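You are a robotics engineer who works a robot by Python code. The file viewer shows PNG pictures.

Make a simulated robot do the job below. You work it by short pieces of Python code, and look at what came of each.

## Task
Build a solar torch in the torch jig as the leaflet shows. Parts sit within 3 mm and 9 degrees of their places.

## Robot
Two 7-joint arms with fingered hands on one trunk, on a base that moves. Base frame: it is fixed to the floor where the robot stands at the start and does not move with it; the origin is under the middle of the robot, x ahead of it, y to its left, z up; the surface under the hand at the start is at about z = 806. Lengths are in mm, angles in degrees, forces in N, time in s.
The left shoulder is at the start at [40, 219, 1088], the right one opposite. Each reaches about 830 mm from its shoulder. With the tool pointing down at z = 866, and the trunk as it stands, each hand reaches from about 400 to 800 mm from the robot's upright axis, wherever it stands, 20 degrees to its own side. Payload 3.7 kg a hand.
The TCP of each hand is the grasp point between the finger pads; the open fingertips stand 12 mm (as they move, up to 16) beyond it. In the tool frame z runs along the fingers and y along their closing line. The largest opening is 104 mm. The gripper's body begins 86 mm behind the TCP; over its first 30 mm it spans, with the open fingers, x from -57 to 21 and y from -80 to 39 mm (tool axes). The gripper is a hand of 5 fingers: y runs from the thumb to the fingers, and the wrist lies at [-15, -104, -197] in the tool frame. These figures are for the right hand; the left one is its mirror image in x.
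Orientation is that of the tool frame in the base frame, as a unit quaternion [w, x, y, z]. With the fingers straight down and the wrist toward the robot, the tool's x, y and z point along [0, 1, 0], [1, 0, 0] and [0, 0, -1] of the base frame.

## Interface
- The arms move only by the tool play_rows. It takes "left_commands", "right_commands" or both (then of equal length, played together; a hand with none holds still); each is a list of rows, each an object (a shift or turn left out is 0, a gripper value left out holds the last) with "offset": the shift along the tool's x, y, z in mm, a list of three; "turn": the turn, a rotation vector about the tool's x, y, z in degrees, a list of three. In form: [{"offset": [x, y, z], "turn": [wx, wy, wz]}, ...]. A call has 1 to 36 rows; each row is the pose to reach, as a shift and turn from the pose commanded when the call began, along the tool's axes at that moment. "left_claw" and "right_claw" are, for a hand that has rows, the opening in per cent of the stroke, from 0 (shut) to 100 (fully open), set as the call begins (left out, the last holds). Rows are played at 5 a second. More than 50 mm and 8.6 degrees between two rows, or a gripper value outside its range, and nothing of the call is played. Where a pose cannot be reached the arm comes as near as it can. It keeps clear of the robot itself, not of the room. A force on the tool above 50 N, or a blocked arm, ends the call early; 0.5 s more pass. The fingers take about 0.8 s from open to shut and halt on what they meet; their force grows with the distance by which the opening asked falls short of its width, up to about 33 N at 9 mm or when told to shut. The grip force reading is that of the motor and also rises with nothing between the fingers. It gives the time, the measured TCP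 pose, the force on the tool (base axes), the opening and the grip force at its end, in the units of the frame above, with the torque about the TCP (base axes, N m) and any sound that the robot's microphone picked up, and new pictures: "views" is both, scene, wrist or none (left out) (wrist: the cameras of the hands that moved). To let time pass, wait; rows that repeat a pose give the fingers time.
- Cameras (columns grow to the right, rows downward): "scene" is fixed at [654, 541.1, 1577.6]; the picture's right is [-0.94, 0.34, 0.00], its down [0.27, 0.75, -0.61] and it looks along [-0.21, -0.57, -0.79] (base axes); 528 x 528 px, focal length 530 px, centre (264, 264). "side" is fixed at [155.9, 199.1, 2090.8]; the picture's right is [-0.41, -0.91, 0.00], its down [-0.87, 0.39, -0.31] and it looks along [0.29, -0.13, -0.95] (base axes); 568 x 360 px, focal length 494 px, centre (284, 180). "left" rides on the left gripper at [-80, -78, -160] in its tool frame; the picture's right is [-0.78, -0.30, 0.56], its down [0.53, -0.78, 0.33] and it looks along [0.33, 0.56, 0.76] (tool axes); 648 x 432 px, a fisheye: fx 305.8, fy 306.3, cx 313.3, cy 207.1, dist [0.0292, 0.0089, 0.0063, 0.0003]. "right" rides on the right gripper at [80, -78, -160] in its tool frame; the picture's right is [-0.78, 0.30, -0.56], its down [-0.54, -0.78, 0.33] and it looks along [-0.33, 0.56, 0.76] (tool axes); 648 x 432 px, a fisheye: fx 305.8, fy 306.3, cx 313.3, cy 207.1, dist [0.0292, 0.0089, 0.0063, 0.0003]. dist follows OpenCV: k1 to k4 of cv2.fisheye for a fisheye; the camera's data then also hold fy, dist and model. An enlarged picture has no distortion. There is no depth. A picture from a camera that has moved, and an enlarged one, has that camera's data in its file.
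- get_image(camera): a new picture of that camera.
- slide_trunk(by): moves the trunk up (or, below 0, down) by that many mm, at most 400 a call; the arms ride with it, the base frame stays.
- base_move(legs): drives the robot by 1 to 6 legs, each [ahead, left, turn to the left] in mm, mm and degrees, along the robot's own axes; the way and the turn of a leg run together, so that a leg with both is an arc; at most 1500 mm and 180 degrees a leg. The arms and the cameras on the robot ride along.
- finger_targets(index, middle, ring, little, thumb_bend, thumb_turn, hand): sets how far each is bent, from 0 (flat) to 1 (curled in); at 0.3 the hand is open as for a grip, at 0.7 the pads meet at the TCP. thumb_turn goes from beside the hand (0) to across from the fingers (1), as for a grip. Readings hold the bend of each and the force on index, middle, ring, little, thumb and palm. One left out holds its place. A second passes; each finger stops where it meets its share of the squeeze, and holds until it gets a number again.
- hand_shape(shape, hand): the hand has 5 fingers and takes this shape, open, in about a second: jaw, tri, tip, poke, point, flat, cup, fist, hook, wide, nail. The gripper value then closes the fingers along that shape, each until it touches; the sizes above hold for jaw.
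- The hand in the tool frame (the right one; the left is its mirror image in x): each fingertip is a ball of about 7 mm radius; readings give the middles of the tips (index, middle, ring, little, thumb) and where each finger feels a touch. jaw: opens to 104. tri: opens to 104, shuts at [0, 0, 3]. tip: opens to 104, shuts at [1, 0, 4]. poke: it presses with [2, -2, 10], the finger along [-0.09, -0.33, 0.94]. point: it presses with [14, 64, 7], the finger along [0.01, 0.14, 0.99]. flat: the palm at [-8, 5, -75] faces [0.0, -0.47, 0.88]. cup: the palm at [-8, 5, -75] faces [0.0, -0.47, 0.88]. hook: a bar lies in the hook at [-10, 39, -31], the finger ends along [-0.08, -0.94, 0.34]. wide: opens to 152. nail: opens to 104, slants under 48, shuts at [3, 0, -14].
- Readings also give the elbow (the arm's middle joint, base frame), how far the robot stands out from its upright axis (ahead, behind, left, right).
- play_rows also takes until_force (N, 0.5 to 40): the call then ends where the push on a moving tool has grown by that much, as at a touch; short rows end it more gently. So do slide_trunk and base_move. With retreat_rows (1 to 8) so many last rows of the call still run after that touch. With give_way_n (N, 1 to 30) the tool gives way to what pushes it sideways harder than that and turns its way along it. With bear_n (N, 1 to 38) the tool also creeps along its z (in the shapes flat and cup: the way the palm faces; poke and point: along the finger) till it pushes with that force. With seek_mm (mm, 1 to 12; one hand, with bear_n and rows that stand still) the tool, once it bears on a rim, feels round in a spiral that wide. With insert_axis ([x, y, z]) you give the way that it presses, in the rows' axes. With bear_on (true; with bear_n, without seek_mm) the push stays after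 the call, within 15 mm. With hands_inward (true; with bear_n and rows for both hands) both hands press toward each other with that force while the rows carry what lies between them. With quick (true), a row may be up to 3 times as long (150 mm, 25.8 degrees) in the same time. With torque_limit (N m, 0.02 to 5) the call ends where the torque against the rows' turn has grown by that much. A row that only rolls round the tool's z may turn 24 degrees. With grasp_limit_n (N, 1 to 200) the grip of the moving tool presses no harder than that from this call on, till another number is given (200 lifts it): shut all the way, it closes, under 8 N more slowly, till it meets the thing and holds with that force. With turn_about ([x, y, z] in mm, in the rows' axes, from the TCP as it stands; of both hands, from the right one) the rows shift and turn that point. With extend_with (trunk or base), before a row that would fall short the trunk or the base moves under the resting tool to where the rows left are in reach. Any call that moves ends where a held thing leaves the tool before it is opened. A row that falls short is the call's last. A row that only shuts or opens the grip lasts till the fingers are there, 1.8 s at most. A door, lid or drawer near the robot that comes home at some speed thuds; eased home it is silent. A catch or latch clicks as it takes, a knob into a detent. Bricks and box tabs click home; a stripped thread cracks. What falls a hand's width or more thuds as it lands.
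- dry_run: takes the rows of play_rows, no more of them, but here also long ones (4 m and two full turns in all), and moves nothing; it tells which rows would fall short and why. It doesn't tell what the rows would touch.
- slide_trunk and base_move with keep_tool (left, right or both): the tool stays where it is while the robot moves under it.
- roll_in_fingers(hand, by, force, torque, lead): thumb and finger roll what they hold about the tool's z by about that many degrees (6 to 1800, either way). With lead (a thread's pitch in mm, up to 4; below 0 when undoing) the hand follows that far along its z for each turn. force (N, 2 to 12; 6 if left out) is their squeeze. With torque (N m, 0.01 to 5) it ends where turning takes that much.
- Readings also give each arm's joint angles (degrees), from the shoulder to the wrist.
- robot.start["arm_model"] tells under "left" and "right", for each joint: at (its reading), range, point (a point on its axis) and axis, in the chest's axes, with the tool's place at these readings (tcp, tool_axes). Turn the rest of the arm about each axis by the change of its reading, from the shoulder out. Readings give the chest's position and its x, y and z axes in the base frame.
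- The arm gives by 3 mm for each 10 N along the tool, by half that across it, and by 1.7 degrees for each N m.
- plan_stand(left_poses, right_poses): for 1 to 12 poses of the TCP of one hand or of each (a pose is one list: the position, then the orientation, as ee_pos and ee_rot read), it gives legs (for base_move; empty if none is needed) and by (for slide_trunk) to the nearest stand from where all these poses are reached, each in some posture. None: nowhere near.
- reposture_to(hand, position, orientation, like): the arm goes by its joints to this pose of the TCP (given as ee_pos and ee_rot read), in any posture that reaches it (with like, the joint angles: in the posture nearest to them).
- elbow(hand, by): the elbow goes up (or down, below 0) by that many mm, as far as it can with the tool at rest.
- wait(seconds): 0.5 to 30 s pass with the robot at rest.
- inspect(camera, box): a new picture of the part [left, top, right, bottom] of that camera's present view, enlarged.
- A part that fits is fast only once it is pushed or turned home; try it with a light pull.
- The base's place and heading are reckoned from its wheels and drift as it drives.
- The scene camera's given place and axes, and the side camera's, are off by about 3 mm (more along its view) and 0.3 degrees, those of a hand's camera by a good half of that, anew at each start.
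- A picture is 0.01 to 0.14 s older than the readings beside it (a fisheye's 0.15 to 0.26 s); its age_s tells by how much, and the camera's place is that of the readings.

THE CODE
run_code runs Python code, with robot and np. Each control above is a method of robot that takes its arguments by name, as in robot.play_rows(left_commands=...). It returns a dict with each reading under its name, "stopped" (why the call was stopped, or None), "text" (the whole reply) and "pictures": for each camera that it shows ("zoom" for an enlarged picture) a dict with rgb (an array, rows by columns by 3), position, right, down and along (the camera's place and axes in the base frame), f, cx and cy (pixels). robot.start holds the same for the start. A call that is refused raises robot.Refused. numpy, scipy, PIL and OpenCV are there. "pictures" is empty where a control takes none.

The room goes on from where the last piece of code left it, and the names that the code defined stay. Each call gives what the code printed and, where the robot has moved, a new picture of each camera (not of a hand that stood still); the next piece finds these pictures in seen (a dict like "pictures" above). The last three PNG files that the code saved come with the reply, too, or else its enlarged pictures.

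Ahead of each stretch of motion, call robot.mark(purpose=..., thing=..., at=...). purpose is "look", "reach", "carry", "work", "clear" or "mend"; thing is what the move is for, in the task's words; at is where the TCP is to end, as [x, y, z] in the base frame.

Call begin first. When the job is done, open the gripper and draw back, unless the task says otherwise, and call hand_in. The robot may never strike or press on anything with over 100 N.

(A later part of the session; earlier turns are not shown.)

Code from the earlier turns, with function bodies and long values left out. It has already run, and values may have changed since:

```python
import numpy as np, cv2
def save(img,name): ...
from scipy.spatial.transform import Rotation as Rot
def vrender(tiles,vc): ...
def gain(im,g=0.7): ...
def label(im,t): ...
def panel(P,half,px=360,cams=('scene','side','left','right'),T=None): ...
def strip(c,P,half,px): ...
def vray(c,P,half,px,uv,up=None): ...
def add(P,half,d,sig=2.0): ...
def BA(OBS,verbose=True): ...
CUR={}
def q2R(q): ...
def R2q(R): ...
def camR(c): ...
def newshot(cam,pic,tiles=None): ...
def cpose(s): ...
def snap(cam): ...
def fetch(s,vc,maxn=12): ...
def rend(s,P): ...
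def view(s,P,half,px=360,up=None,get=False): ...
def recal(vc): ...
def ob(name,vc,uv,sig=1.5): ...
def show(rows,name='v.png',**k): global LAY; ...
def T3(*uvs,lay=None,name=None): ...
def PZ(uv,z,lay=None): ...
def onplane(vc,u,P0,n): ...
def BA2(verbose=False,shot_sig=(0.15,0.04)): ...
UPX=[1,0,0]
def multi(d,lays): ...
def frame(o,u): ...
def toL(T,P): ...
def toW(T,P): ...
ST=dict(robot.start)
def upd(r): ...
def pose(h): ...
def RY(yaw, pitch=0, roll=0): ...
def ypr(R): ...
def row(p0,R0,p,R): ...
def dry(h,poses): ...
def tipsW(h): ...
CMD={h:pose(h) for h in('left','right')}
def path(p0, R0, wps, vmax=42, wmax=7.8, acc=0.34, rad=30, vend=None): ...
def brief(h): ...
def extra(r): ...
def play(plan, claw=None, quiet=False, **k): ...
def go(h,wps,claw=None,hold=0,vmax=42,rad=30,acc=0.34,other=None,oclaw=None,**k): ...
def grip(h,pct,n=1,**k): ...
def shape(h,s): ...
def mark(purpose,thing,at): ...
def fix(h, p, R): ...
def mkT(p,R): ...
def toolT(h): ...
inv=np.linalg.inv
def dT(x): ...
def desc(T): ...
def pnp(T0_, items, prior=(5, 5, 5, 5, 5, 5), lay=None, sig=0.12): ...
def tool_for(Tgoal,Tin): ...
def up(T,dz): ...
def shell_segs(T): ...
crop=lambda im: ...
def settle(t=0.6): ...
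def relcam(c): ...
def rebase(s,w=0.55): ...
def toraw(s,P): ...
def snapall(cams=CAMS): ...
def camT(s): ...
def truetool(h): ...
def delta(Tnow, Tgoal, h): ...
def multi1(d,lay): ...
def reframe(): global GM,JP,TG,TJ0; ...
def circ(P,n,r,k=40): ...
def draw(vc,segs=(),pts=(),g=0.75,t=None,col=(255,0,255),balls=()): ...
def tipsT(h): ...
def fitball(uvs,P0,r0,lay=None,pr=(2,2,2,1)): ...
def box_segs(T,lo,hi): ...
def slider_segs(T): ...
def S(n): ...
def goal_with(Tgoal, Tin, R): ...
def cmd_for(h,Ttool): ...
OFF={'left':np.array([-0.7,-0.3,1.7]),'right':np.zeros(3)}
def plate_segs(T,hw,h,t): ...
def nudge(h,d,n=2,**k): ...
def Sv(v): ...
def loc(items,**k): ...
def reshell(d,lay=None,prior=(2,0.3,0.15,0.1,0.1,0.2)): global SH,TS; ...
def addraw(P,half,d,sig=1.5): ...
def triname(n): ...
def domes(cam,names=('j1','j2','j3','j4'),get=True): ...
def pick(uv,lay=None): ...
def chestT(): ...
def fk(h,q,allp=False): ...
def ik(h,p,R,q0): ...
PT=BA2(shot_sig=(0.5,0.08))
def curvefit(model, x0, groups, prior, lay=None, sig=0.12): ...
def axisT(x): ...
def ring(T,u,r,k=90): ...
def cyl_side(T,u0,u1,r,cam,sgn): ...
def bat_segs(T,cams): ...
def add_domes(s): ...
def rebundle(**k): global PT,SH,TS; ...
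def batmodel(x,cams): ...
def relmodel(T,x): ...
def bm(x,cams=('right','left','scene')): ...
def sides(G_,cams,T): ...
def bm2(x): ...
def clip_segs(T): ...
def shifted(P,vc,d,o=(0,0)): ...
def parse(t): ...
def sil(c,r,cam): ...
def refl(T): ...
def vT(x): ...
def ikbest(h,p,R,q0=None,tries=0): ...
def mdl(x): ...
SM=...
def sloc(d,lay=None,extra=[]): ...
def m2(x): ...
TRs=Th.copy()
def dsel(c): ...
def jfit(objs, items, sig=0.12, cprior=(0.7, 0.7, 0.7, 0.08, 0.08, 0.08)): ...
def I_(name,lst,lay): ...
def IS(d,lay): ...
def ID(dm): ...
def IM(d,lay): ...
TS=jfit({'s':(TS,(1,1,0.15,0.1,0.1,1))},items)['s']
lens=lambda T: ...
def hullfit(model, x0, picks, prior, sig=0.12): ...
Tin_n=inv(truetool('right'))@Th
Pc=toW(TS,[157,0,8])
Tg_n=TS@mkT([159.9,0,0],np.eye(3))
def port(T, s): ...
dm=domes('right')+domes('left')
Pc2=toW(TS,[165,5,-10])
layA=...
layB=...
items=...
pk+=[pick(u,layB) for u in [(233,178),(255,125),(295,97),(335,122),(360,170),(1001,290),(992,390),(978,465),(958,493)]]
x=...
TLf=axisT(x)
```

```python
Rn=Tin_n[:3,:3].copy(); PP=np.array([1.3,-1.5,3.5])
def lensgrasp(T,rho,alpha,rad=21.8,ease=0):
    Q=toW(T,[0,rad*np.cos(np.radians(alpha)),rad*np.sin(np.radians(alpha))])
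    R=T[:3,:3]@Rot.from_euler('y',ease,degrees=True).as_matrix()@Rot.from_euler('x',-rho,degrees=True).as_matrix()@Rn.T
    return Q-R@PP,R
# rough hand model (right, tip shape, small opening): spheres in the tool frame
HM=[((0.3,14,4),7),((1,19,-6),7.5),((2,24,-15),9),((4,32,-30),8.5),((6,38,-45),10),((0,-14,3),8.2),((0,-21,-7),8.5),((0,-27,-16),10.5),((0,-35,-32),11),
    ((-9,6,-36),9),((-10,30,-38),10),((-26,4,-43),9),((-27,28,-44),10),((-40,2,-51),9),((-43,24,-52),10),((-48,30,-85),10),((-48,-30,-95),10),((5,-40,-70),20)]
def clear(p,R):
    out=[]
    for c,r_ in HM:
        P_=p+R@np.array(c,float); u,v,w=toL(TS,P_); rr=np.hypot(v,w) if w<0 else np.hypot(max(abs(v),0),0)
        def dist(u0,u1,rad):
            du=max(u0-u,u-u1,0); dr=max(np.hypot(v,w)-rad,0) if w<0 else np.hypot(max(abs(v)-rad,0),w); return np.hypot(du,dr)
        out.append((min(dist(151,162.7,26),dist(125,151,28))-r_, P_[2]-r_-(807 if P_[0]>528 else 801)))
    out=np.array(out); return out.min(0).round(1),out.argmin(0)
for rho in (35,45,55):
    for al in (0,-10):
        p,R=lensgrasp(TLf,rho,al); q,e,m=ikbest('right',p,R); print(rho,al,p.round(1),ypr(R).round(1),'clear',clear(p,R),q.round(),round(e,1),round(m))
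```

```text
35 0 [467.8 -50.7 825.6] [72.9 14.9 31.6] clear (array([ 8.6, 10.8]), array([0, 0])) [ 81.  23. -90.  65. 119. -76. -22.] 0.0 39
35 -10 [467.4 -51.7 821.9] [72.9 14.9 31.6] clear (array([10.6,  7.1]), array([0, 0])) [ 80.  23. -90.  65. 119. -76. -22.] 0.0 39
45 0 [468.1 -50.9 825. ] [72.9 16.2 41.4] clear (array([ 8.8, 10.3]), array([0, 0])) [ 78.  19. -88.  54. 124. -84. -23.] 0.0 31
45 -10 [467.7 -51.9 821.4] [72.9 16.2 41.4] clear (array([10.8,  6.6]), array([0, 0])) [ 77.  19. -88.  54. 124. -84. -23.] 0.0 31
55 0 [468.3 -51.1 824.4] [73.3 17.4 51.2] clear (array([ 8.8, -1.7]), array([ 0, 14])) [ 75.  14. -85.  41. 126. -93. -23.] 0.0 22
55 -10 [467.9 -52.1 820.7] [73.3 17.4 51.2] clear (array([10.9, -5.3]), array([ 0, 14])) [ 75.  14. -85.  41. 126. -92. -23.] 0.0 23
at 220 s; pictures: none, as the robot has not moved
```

```python
for ease in (0,4,-4):
    p,R=lensgrasp(TLf,47,12,ease=ease); print(ease,p.round(1),ypr(R).round(1),clear(p,R),clear(p-R[:,1]*8.5,R))
pg,Rg=lensgrasp(TLf,47,12,ease=4)
if ypr(Rg)[1]>16: pg,Rg=lensgrasp(TLf,47,12,ease=-4)
p0,R0=CMD['right']; OFF['right']=np.array([0.5,-1.0,0.3])
pre=pg-Rg[:,2]*16
wps=[(p0+[22,-1,1],RY(80,0,14),18),(pre-Rg[:,2]*16+[0,0,3]-OFF['right'],Rg,22),(pre-OFF['right'],Rg,10)]
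pl_=path(p0,R0,wps,rad=[14,10])
print([clear(p+OFF['right'],R)[0].tolist() for p,R in pl_])
print(dry('right',[(w[0],w[1]) for w in wps]+[(pg,Rg)])[:100])
```

```text
0 [467.9 -49.7 829.3] [73.  16.5 43.3] (array([ 5.9, 12.7]), array([ 0, 14])) (array([ 4.1, 15.2]), array([ 0, 14]))
4 [467.9 -49.8 829.3] [73.2 12.7 44.2] (array([ 5.4, 13.6]), array([ 0, 14])) (array([ 3.9, 15.6]), array([ 0, 14]))
-4 [467.9 -49.6 829.2] [72.7 20.3 42.4] (array([ 6.5, 11.7]), array([ 0, 14])) (array([ 4.2, 14.8]), array([ 0, 14]))
[[21.5, 61.9], [22.1, 62.5], [22.4, 63.1], [19.7, 61.4], [16.5, 57.0], [15.6, 51.9], [17.7, 47.2], [20.1, 43.1], [20.2, 37.2], [15.1, 28.3], [12.7, 24.8]]
every row is in reach
right fingertips at the last pose, as now bent (base frame): [[468.0, -35.0, 8
at 220 s; pictures: scene, side
```

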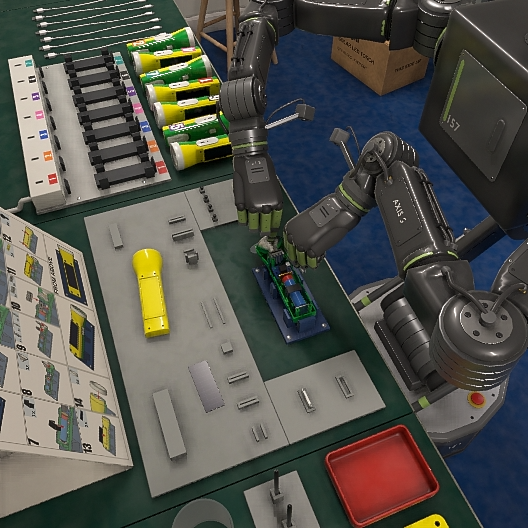

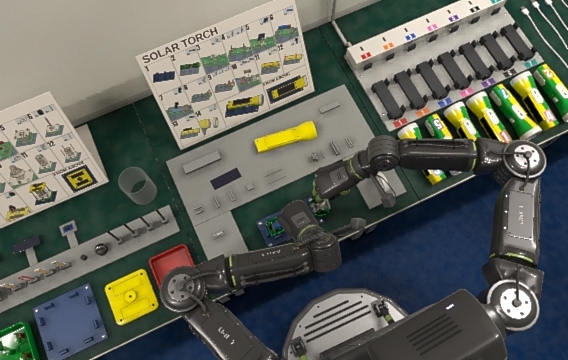

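```python
pre=pg-Rg[:,2]*5
wps=[(p0+[22,-1,1],RY(80,0,14),20),(pg-Rg[:,2]*30+[0,0,3]-OFF['right'],Rg,24),(pre-OFF['right'],Rg,8)]
mark('mend','lens',pg)
r=go('right',wps,rad=[14,10],hold=2)
snapall()
dm=domes('right')+domes('left')
tw=tipsT('right')
Pc2=toW(TS,[165,18,-12])
layA=show([[view('right',Pc2,42,850,np.array([0,0,1.]),get=True),view('left',Pc2,42,850,np.array([0,0,1.]),get=True)]],'a.png',g=0.6,pts=[toW(TS,SM[n]) for n in SM])
layB=show([[view('scene',Pc2,42,650,UPX,get=True),view('side',Pc2,42,650,UPX,get=True)]],'b.png',g=0.6,pts=[toW(TS,SM[n]) for n in SM],segs=lens(TLf),balls=[(tw[0],7),(tw[4],8.1)])
```

```text
right p=[469.9 -49.8 833.6] ypr=[73.12 12.59 43.96] F=[-1.   0.   0.4] gap=13.9 grip=0.0 ff=[0.0, 0.0, 0.0, 0.1, 0.0, 0.0] err [-1.04 -0.79  1.08]
  t 222.6 stopped: None | left_mean force: [0.11, 0.14, 0.02] | left_touch: [[-0.9, 2.8, 3.9], -, -, -, [-1.4, -2.8, 2.7]] | right_mean force: [0.21, 0.03, -0.5] | right joints allow a turn about the tool's z of: [140.0, -30.0]
right domes [('j1', [-0.21, -0.19])]
left domes [('j3', [-0.65, 0.36])]
at 223 s; pictures: scene, right, side, a.png, b.png
```

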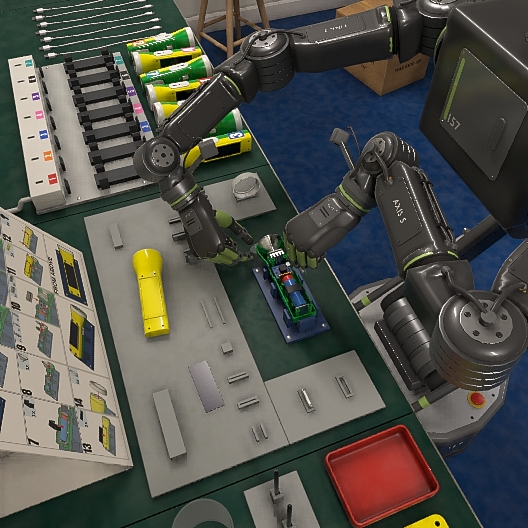

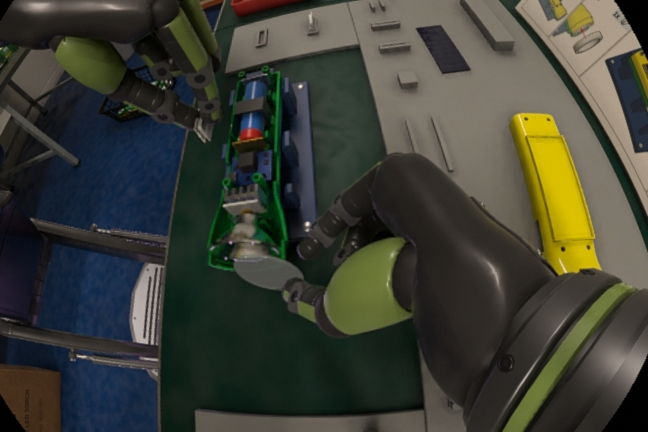

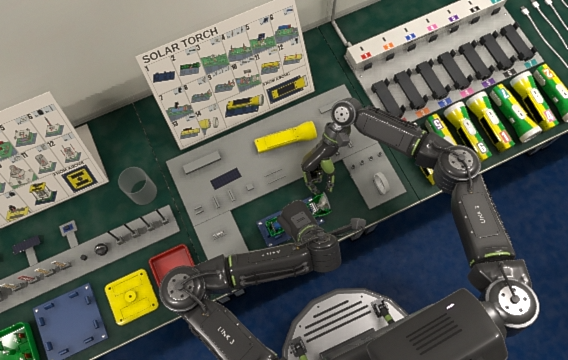

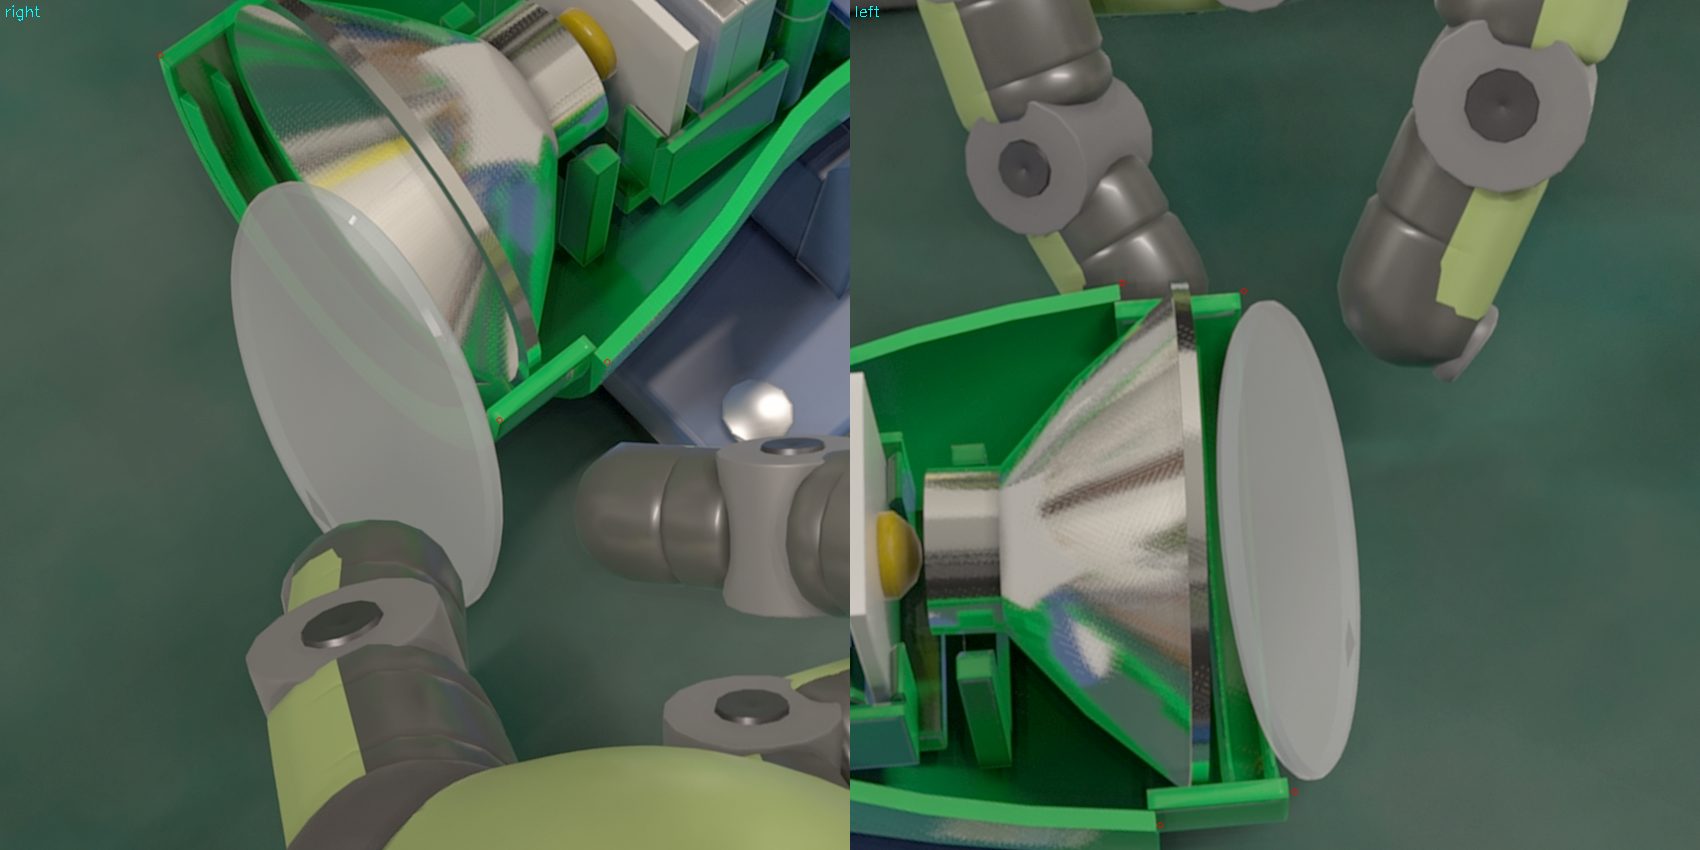

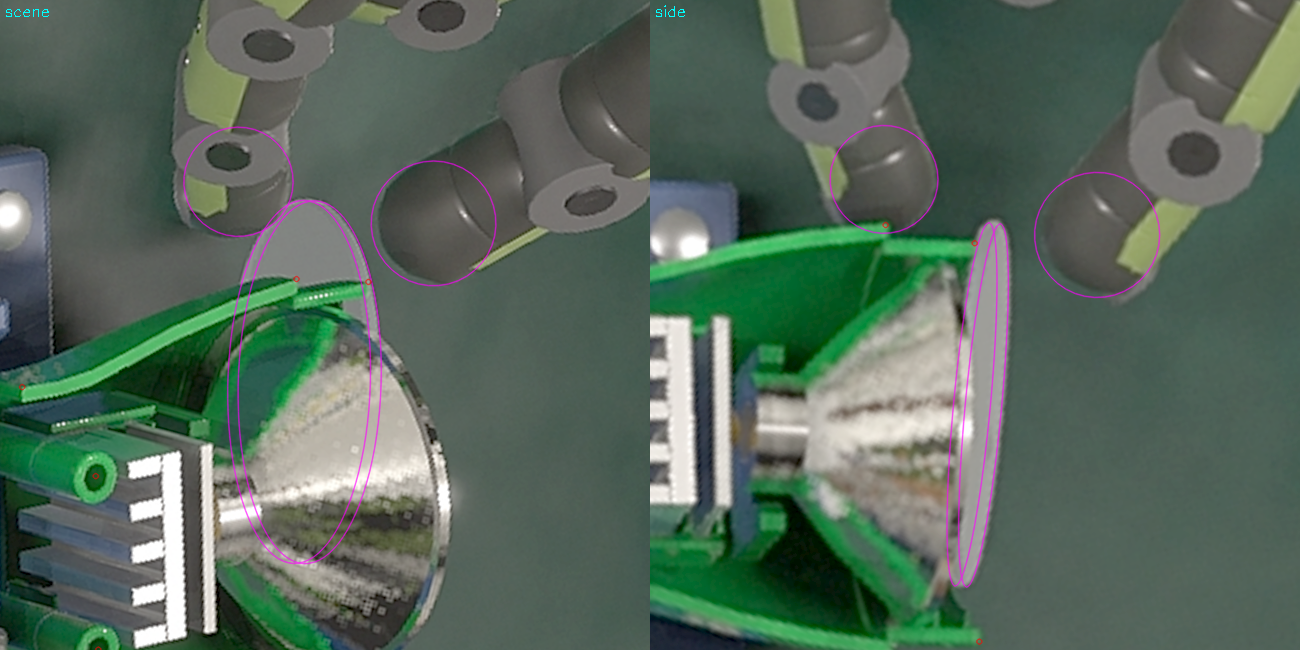

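```python
items=ID(dm)+IS(dict(tf=(503,422),hf=(608,364),tn=(162,57)),layA)+[(None,PT['j2'],pick((757,411),layA))]+IS(dict(hn=(1157,831),tn=(1289,797),hf=(1120,285),tf=(1240,292)),layA)
jfit({},items,cprior=(1.2,1.2,1.2,0.08,0.08,0.08))
pk=[pick(u,layA) for u in [(290,181),(245,210),(231,290),(245,380),(280,470),(320,530),(350,200),(410,265),(465,360),(497,470),(500,550),(475,602),(1268,300),(1228,340),(1217,450),(1225,580),(1255,710),(1310,780),(1350,735),(1360,630),(1350,480),(1320,360)]]
pk+=[pick(u,layB) for u in [(245,270),(270,218),(303,200),(340,222),(368,275),(995,221),(1010,260),(1008,380),(995,500),(965,586),(970,270)]]
a=TLf[:3,0]
x=hullfit(lambda x:np.vstack([ring(axisT(x),x[6],x[5]),ring(axisT(x),-x[6],x[5])]),np.r_[TLf[:3,3],-96.7,-15.5,23.6,0.8],pk,(1,1,1,2,2,0.1,0.1))
TLf=axisT(x); tt=truetool('right'); q=toL(TLf,toW(tt,PP)); print('pinch in lens frame',q,np.hypot(q[1],q[2]),np.degrees(np.arctan2(q[2],q[1])),OFF['right'])
for u,uu in [((186,97),162),((180,99),162),((213,72),158),((207,78),158),((236,190),162),((262,160),158)]:
    vc,u_=pick(u,layA); P_=toL(TS,onplane(recal(vc),u_,toW(TS,[uu,0,0]),TS[:3,0])); print(u,P_,np.hypot(P_[1],P_[2]))
tw=tipsT('right')
layC=show([[view('right',toW(TS,[160,-20,-6]),10,500,np.array([0,0,1.]),get=True),layA[0][2],view('side',Pc2,42,450,UPX)]],'a.png',g=0.55,segs=lens(TLf),balls=[(tw[0],7),(tw[4],8.1)])
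```

```text
shot left [ 0.5  -0.54  0.62 -0.05 -0.   -0.03]
 shot right [-0.29 -0.12  0.04 -0.05  0.02  0.01]
 res [0.07 0.03 0.16 0.11 0.05 0.14 0.14 0.15 0.11 0.15]
hull [442.87 -49.35 823.45 -96.71 -16.12  23.64   0.79] sd [0.05 0.04 0.1  0.15 0.15 0.05 0.05] res [ 0.14  0.09 -0.02  0.19  0.29 -0.03 -0.06 -0.41 -0.33 -0.39 -0.17  0.1   0.39  0.39  0.11  0.15  0.1  -0.14 -0.38 -0.44 -0.2  -0.1   0.07  0.14 -0.09 -0.69
 -0.03  0.3   0.14  0.27  0.34 -0.06  0.01]
pinch in lens frame [ 1.   23.63  8.85] 25.23420076191856 20.536421296404622 [-0.67 -0.84  0.93]
(186, 97) [162.   -23.92  -5.62] 24.57055156768634
(180, 99) [162.   -25.33  -7.7 ] 26.47041749557561
(213, 72) [158.   -24.59  -5.74] 25.254888156789207
(207, 78) [158.   -26.09  -8.63] 27.482278021152354
(236, 190) [162.   -16.99 -15.42] 22.94469367698688
(262, 160) [158.   -17.47 -14.2 ] 22.508722968923912
at 223 s; pictures: a.png
```

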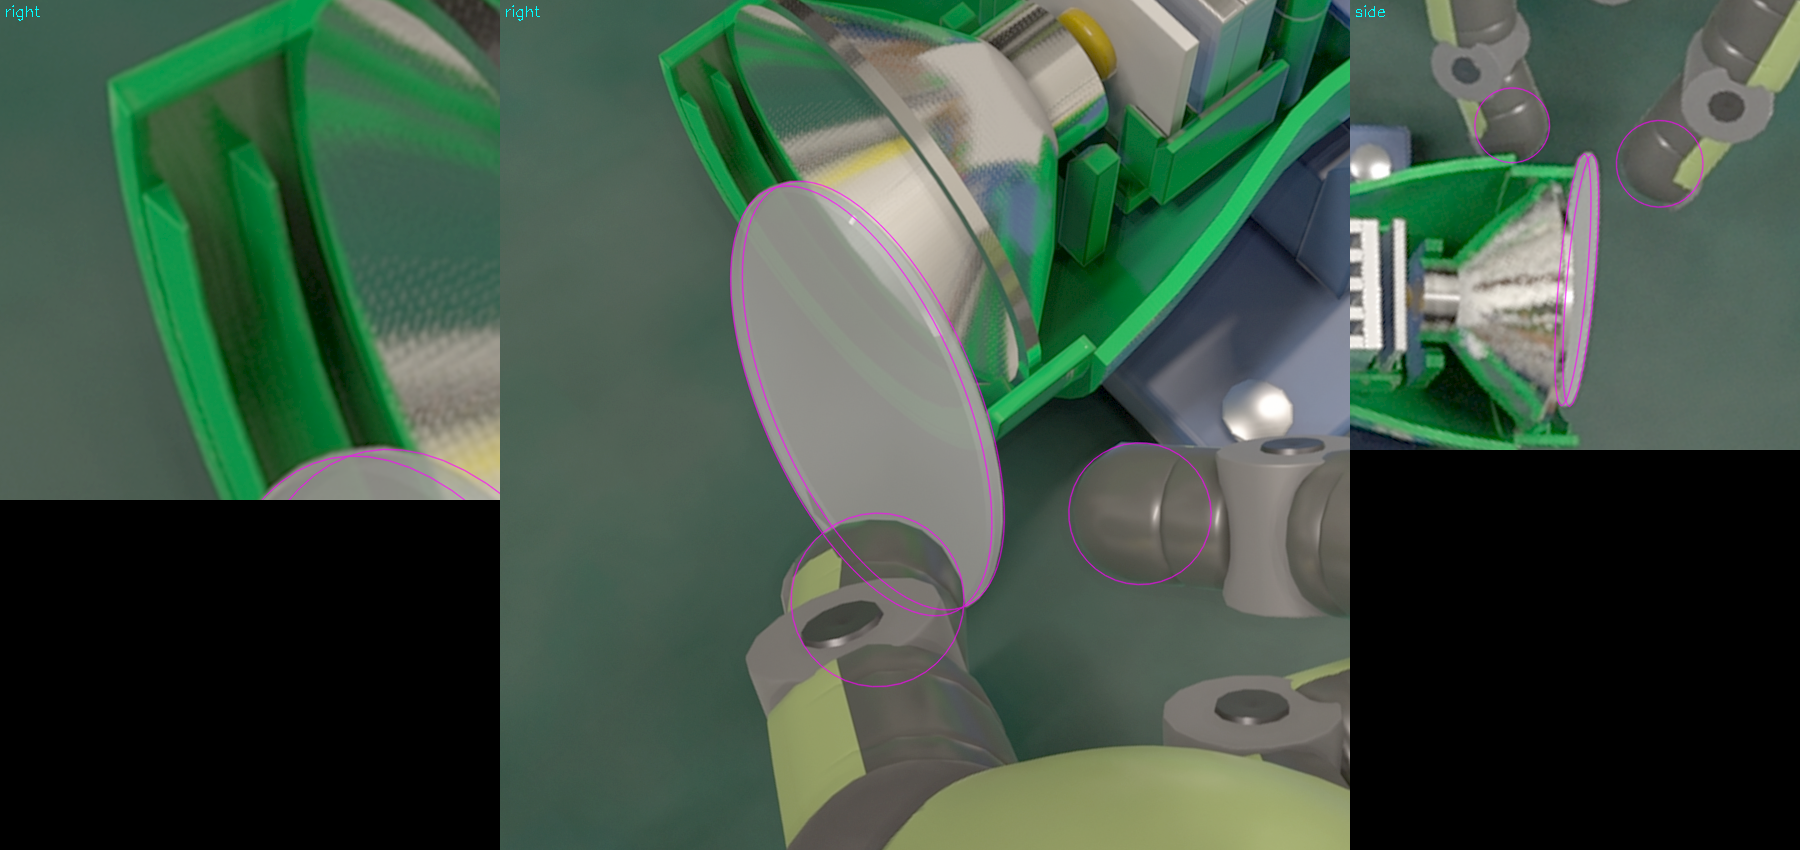

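```python
for u,uu in [((188,230),161.8),((150,190),162),((277,183),158.1),((240,147),158),((215,370),161.8),((250,470),161.8),((310,330),158.1),((350,440),158.1)]:
    vc,u_=pick(u,layC); P_=toL(TS,onplane(recal(vc),u_,toW(TS,[uu,0,0]),TS[:3,0])); print(u,P_,np.hypot(P_[1],P_[2]))
for u in [(109,81),(135,112),(300,15)]:
    vc,u_=pick(u,layC); print(u,toL(TS,onplane(recal(vc),u_,TS[:3,3],TS[:3,2])))
print(toL(TS,cpose(CUR['right'])[0]))
```

```text
(188, 230) [161.8  -21.86  -5.67] 22.58198347756374
(150, 190) [162.   -24.68  -6.35] 25.480728785400817
(277, 183) [158.1  -21.17  -4.1 ] 21.5672301532818
(240, 147) [158.   -24.37  -5.77] 25.04951903498233
(215, 370) [161.8  -19.75 -13.46] 23.90240377433209
(250, 470) [161.8  -16.83 -17.27] 24.108221362618988
(310, 330) [158.1  -18.39 -11.36] 21.617182558874415
(350, 440) [158.1  -15.01 -15.2 ] 21.364133225160064
(109, 81) [162.83 -26.29   0.  ]
(135, 112) [162.65 -24.49   0.  ]
(300, 15) [154.7  -25.35   0.  ]
[214.67  77.4  169.88]
at 223 s; pictures: none, as the robot has not moved
```

```python
p0,R0=CMD['right']; d=TLf[:3,:3]@np.array([0.9,-2.4,-3.5]); print(d)
mark('mend','lens',p0+d)
r=play({'right':[(p0+d*f,R0) for f in (0.5,0.9,1,1,1)]},until_force=2)
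snapall(['right','left','side'])
dm=domes('right')
tw=tipsT('right')
layA=show([[view('right',Pc2,42,850,np.array([0,0,1.]),get=True),view('side',Pc2,32,650,UPX,get=True)]],'a.png',g=0.6,pts=[toW(TS,SM[n]) for n in SM],segs=lens(TLf),balls=[(tw[0],7),(tw[4],8.1)])
```

```text
[-2.6  -1.54 -3.11]
right p=[468.9 -50.3 829.9] ypr=[73.12 12.59 43.96] F=[ 0.   0.3 -0.5] gap=13.9 grip=0.0 ff=[0.0, 0.0, 0.1, 0.0, 0.0, 0.0] err [0.56 0.26 0.49]
  t 223.8 stopped: None | left_mean force: [-0.15, 0.0, 0.14] | left_touch: [[-0.8, 2.3, 4.5], -, -, -, [-1.1, -2.1, 2.9]] | right_mean force: [-0.04, -0.12, -0.2] | right joints allow a turn about the tool's z of: [140.0, -30.0]
right domes []
at 224 s; pictures: scene, side, a.png
```

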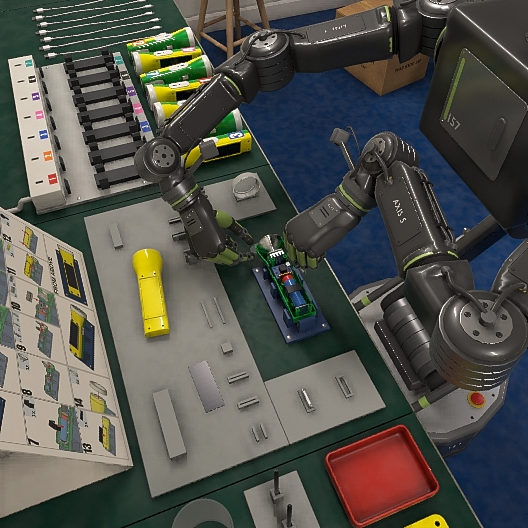

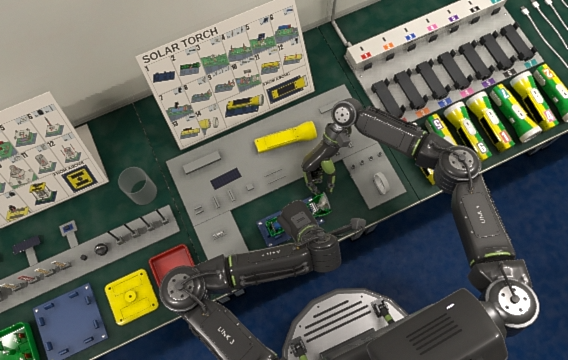

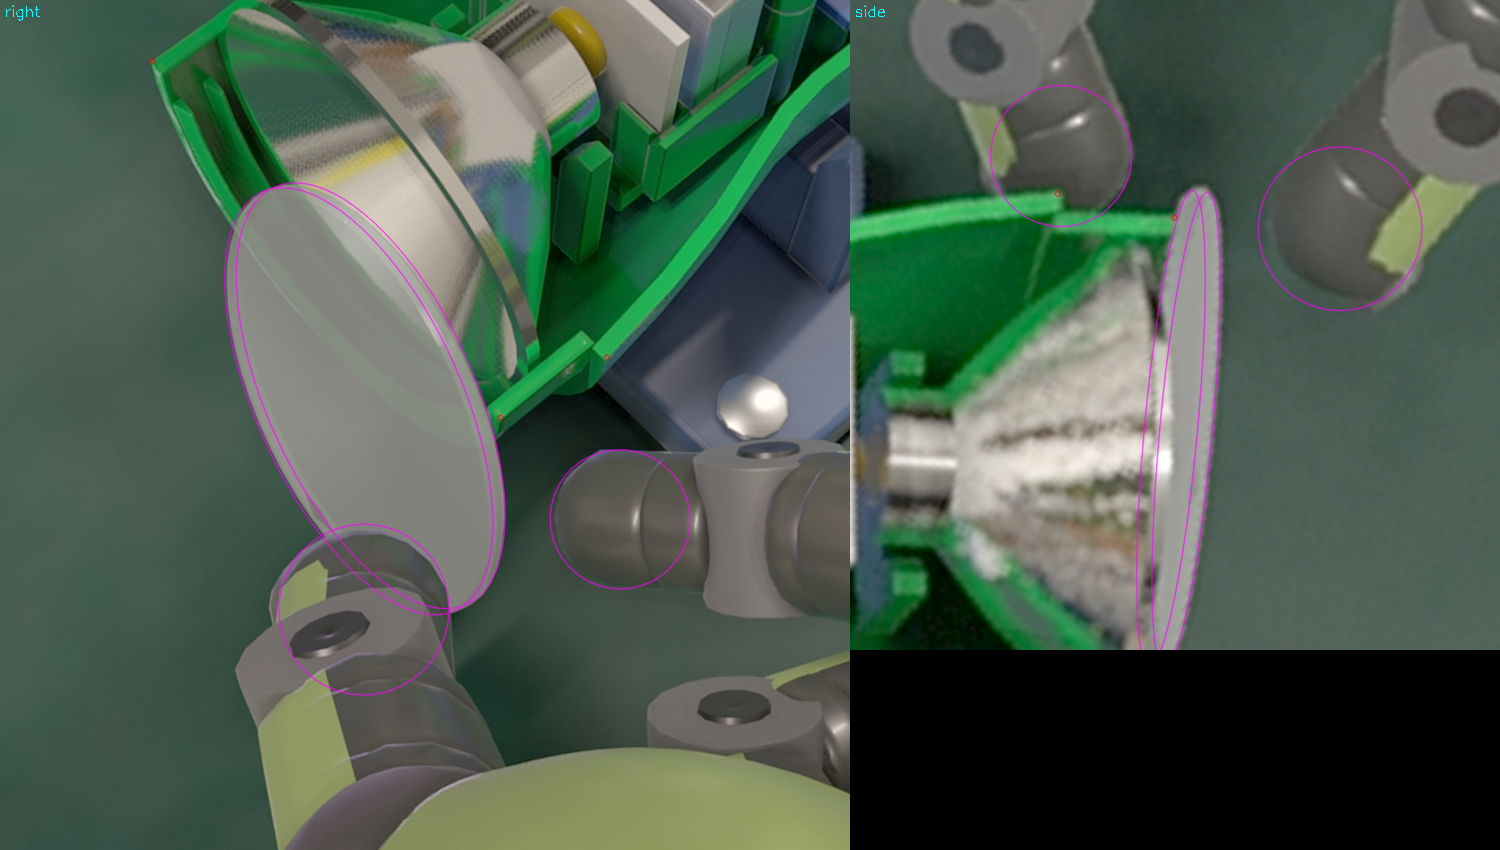

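```python
items=IS(dict(tf=(502,419),hf=(607,360),tn=(152,62)),layA)+[(None,PT['j2'],pick((752,406),layA))]
jfit({},items,cprior=(0.7,0.7,0.7,0.08,0.08,0.08))
tt=truetool('right')
for nm,pp in dict(PP=PP,index=[1.5,4.5,3.7],thumb=[0.3,-8.3,3.1]).items():
    q=toL(TLf,toW(tt,pp)); print(nm,q,np.hypot(q[1],q[2]),np.degrees(np.arctan2(q[2],q[1])))
print(toL(TLf,tipsT('right')[[0,4]]),OFF['right'],tt[:3,3])
save(np.zeros((8,8,3),np.uint8),'v.png')
```

```text
shot right [-0.18 -0.02 -0.04  0.03  0.02 -0.01]
 res [0.13 0.09 0.06 0.1 ]
PP [ 1.22 22.55  5.22] 23.144288127242206 13.030274582645449
index [-4.73 23.3   5.51] 23.944735856130613 13.301684551952484
thumb [ 8.06 22.34  4.44] 22.778997003282292 11.243930720528937
[[-14.45  25.53   4.54]
 [ 13.87  21.     3.18]] [ 0.72 -0.39  0.61] [469.06 -50.94 830.02]
at 224 s; pictures: v.png
```

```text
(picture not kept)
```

```python
p0,R0=CMD['right']; d=TLf[:3,:3]@np.array([0.4,-2.1,-0.4]); print(d)
mark('mend','lens',p0+d)
r=play({'right':[(p0+d*f,R0) for f in (0.8,1,1)]},until_force=2)
snapall(['right','side'])
tw=tipsT('right')
layA=show([[view('right',Pc2,42,850,np.array([0,0,1.]),get=True),view('side',Pc2,32,650,UPX,get=True)]],'a.png',g=0.6,pts=[toW(TS,SM[n]) for n in SM],segs=lens(TLf),balls=[(tw[0],7),(tw[4],8.1)])
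tt=truetool('right')
for nm,pp in dict(PP=PP,index=[1.5,4.5,3.7],thumb=[0.3,-8.3,3.1]).items():
    q=toL(TLf,toW(tt,pp)); print(nm,q,np.hypot(q[1],q[2]),np.degrees(np.arctan2(q[2],q[1])))
```

```text
[-2.14 -0.25 -0.27]
right p=[467.1 -51.4 827.6] ypr=[73.12 12.59 43.96] F=[-0.2 -0.7  0.6] gap=13.9 grip=0.1 ff=[0.0, 0.0, 0.0, 0.0, 0.0, 0.1] err [ 0.9  -0.6  -1.53]
  t 224.6 stopped: None | left_touch: [[-1.2, 1.6, 4.4], -, -, -, [-0.2, -1.7, 3.4]] | right joints allow a turn about the tool's z of: [140.0, -30.0]
PP [ 0.92 20.84  3.06] 21.066600629572882 8.363779071156676
index [-5.03 21.59  3.35] 21.853236681961672 8.819279826024694
thumb [ 7.76 20.64  2.29] 20.76502305550874 6.340446467405022
at 225 s; pictures: scene, side, a.png
```

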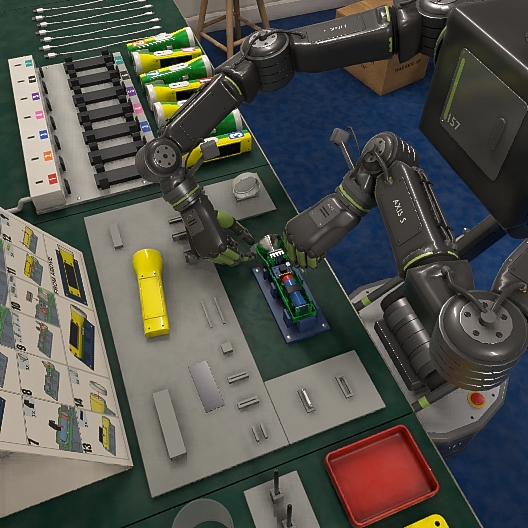

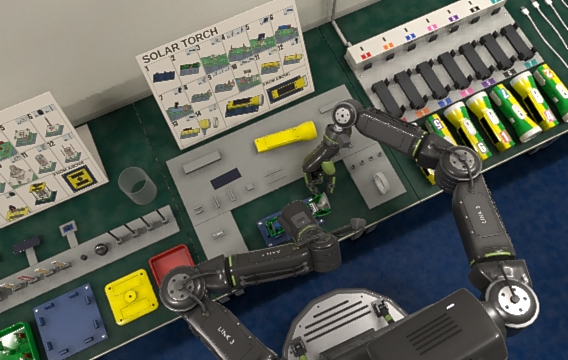

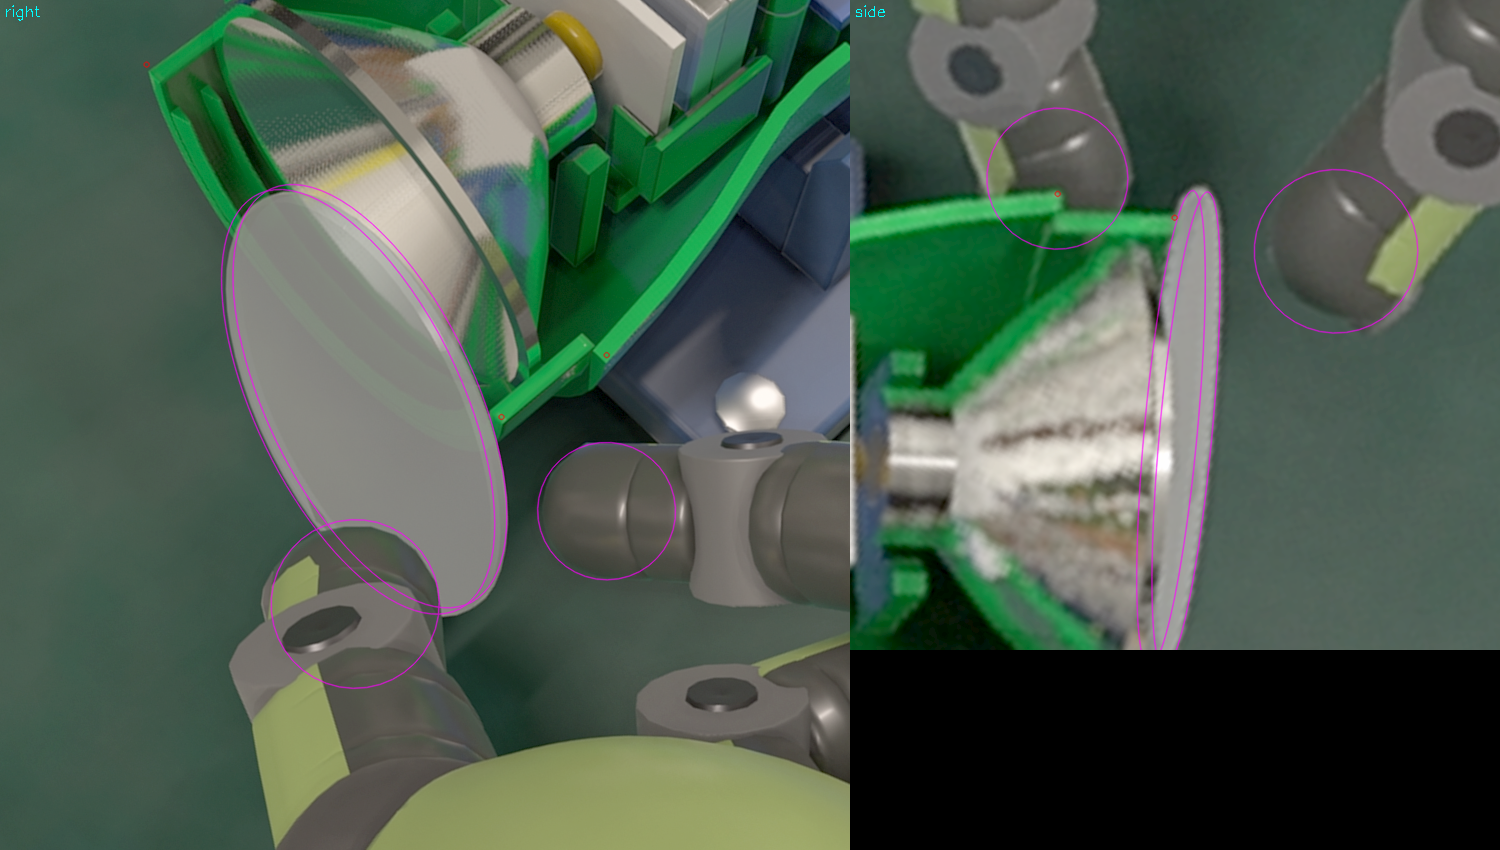

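```python
mark('mend','lens',CMD['right'][0])
r=grip('right',0,n=4,grasp_limit_n=2.5)
print(ST['right_fingertips'])
snapall(['right','side','left'])
layA=show([[view('right',Pc2,42,750,np.array([0,0,1.]),get=True),view('left',Pc2,42,750,np.array([0,0,1.]),get=True)]],'a.png',g=0.6,pts=[toW(TS,SM[n]) for n in SM],segs=lens(TLf))
```

```text
right p=[467.2 -51.5 827.7] ypr=[73.12 12.59 43.96] F=[0.1 0.  0. ] gap=0.0 grip=2.1 ff=[3.0, 0.1, 0.0, 0.0, 2.8, 0.1] err [ 1.   -0.7  -1.43]
  t 226.0 stopped: None | left_mean force: [0.1, 0.04, -0.05] | left_touch: [[-0.8, 1.9, 4.1], -, -, -, [-0.7, -2.4, 2.9]] | right_mean force: [-0.16, 0.03, 0.02] | right_touch: [[0.8, -0.1, 4.2], -, -, -, [0.7, -2.9, 2.8]] | right joints allow a turn about the tool's z of: [140.0, -30.0]
[[2.3, 7.1, 3.8], [-8.2, -4.3, -51.6], [-25.3, -7.1, -58.9], [-35.8, -8.1, -65.0], [-0.4, -7.8, 2.4]]
at 226 s; pictures: scene, right, side, a.png
```

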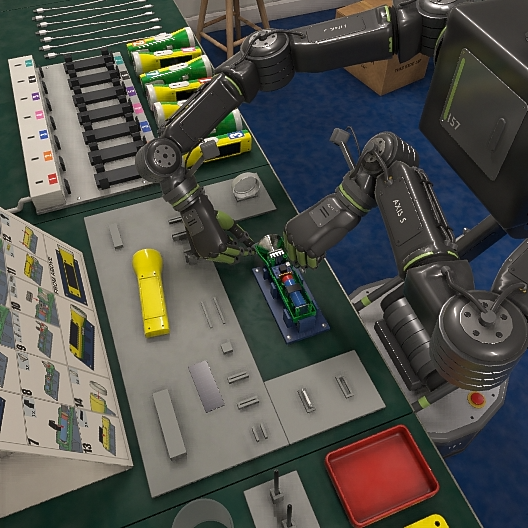

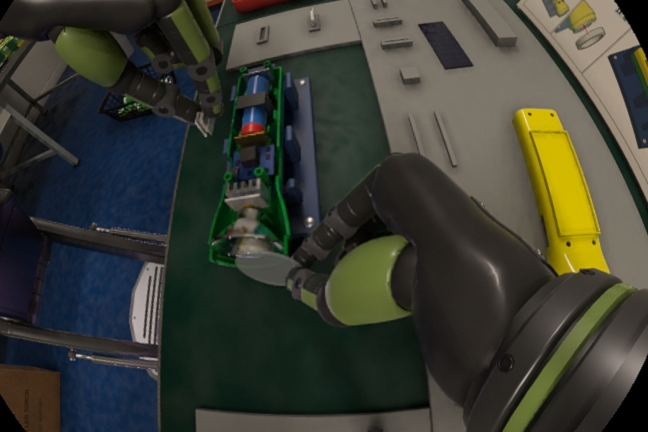

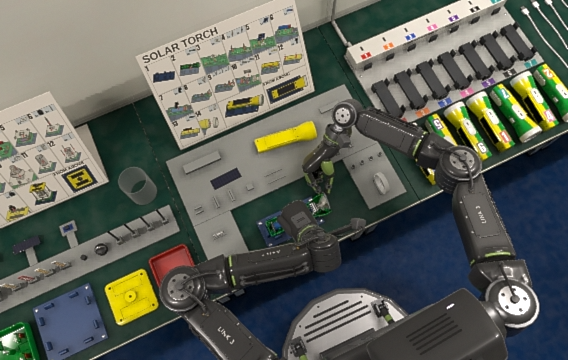

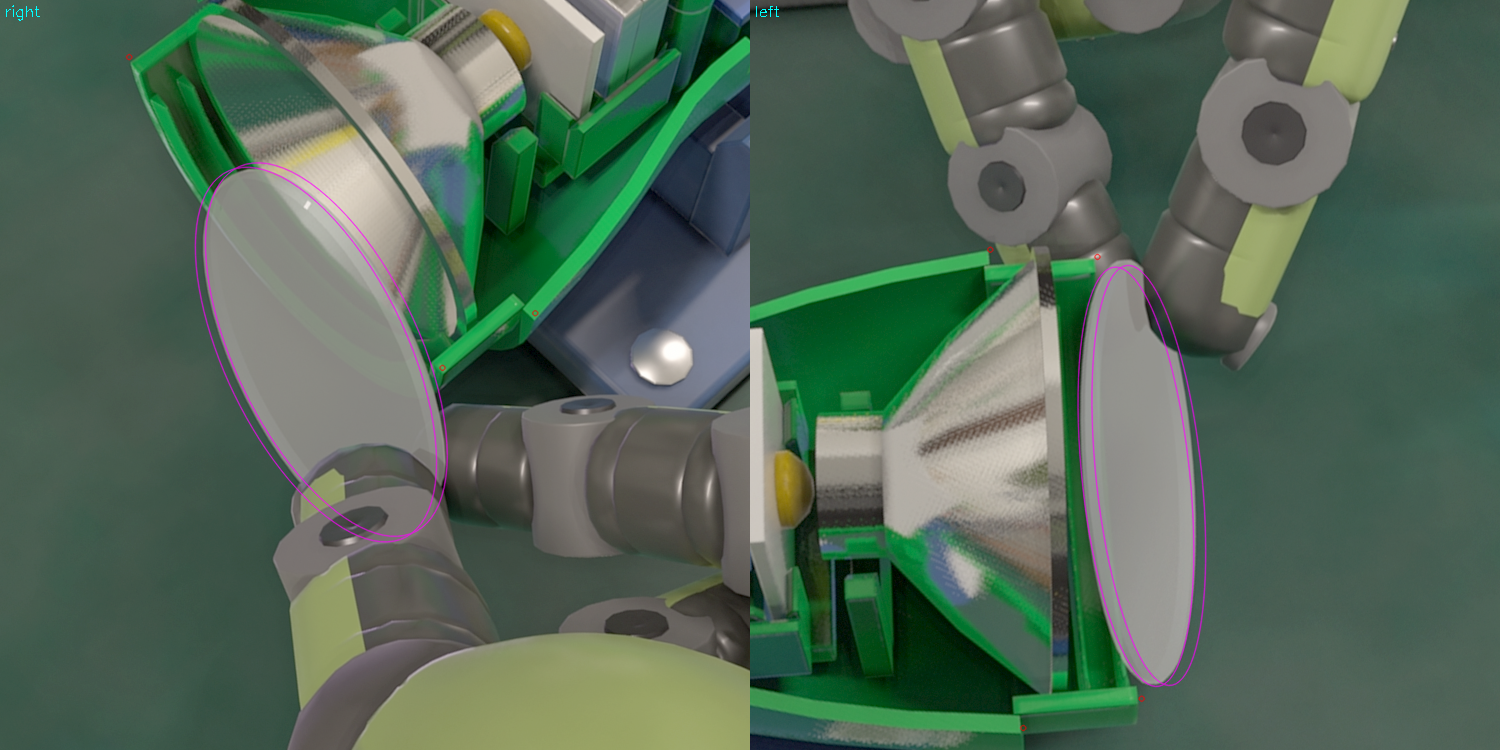

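```python
Tin_n=inv(truetool('right'))@(TLf@dT(np.array([-0.6,0,0,0,1.5,-1.5])))
def lens_tool(u,v,w,th,pitch=0,yaw=0):
    T=TS@mkT([u,v,w],Rot.from_euler('ZYX',[yaw,pitch,th],degrees=True).as_matrix()); p,R=tool_for(T,Tin_n); return p-OFF['right'],R
OFF['right']=np.array([0.5,-0.6,0.0])
for th in (60,66,72): print(th,ypr(lens_tool(165,0,14,th)[1]))
TH_=67
wps=[lens_tool(175,10,-16,1,-13,-8)+(5,),lens_tool(181,9,-2,22,-8,-5)+(14,),lens_tool(176,2,14,55,-2,-1)+(16,),lens_tool(165,0,14,TH_)+(10,)]
pl_=path(*CMD['right'],wps,rad=[4,10,8])
print([clear(p+OFF['right'],R)[0][0].tolist() for p,R in pl_]); print([toL(TS,(mkT(p+OFF['right'],R)@Tin_n)[:3,3]).round().tolist() for p,R in pl_])
print(dry('right',[(w[0],w[1]) for w in wps])[:100])
```

```text
60 [ 87.51  -7.82 -13.22]
66 [ 88.35  -8.07 -19.26]
72 [ 89.22  -8.21 -25.3 ]
[6.0, 5.4, 3.5, 1.1, 0.2, 3.7, 9.0, 14.7, 20.6, 25.5, 28.0, 28.9, 29.2, 29.0]
[[170.0, 9.0, -17.0], [174.0, 10.0, -16.0], [176.0, 9.0, -13.0], [178.0, 9.0, -9.0], [180.0, 9.0, -5.0], [180.0, 8.0, -1.0], [180.0, 6.0, 3.0], [179.0, 5.0, 6.0], [177.0, 3.0, 10.0], [175.0, 2.0, 13.0], [172.0, 1.0, 14.0], [168.0, 1.0, 14.0], [166.0, 0.0, 14.0], [165.0, 0.0, 14.0]]
every row is in reach
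right fingertips at the last pose, as now bent (base frame): [[438.0, -40.0, 8
at 226 s; pictures: scene, side
```

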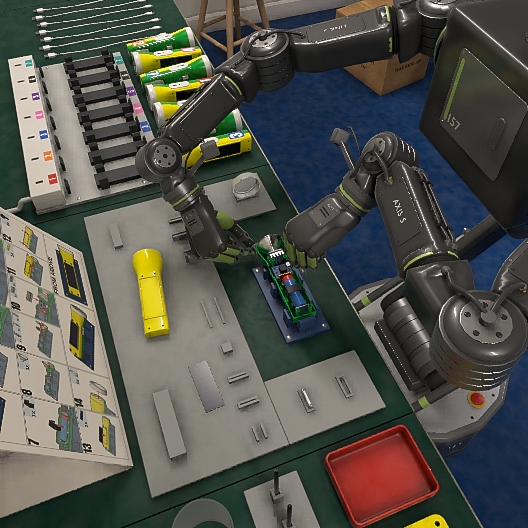

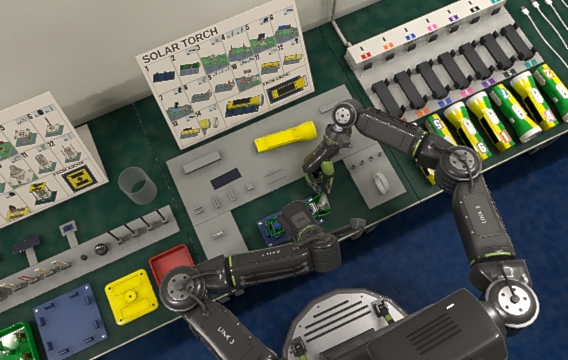

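```python
mark('mend','lens',wps[-1][0])
r=go('right',wps,rad=[4,10,8],hold=2)
print(ST['right_fingertips'])
snapall()
dm=domes('right')+domes('left')
Th=truetool('right')@Tin_n; Pc=toW(TS,[158,0,8])
layA=show([[view('right',Pc,42,850,np.array([0,0,1.]),get=True),view('left',Pc,36,850,np.array([0,0,1.]),get=True)]],'a.png',g=0.6,pts=[toW(TS,SM[n]) for n in SM])
layB=show([[view('scene',Pc,38,650,UPX,get=True),view('side',Pc,38,650,UPX,get=True)]],'b.png',g=0.6,pts=[toW(TS,SM[n]) for n in SM])
```

```text
right p=[439.3 -48.  880.4] ypr=[ 88.21  -8.05 -20.52] F=[ 0.3  0.4 -0.3] gap=0.0 grip=3.3 ff=[2.9, 0.1, 0.0, 0.0, 2.8, 0.0] err [ 0.81 -0.88 -0.72]
  t 229.3 stopped: None | left_mean force: [-0.31, 0.1, -0.22] | left_touch: [[-1.5, 2.0, 3.6], -, -, -, [-0.6, -1.3, 2.9]] | right_mean force: [0.17, 0.02, 0.17] | right_touch: [[0.9, -0.2, 3.3], -, -, -, [1.4, -1.7, 2.5]] | right joints allow a turn about the tool's z of: [110.0, -170.0]
[[2.3, 7.1, 3.8], [-8.2, -4.3, -51.6], [-25.3, -7.1, -58.9], [-35.8, -8.1, -65.0], [-0.4, -7.8, 2.4]]
right domes [('j3', [0.36, 1.26])]
left domes [('j3', [-0.63, 0.45])]
at 229 s; pictures: scene, right, side, a.png, b.png
```

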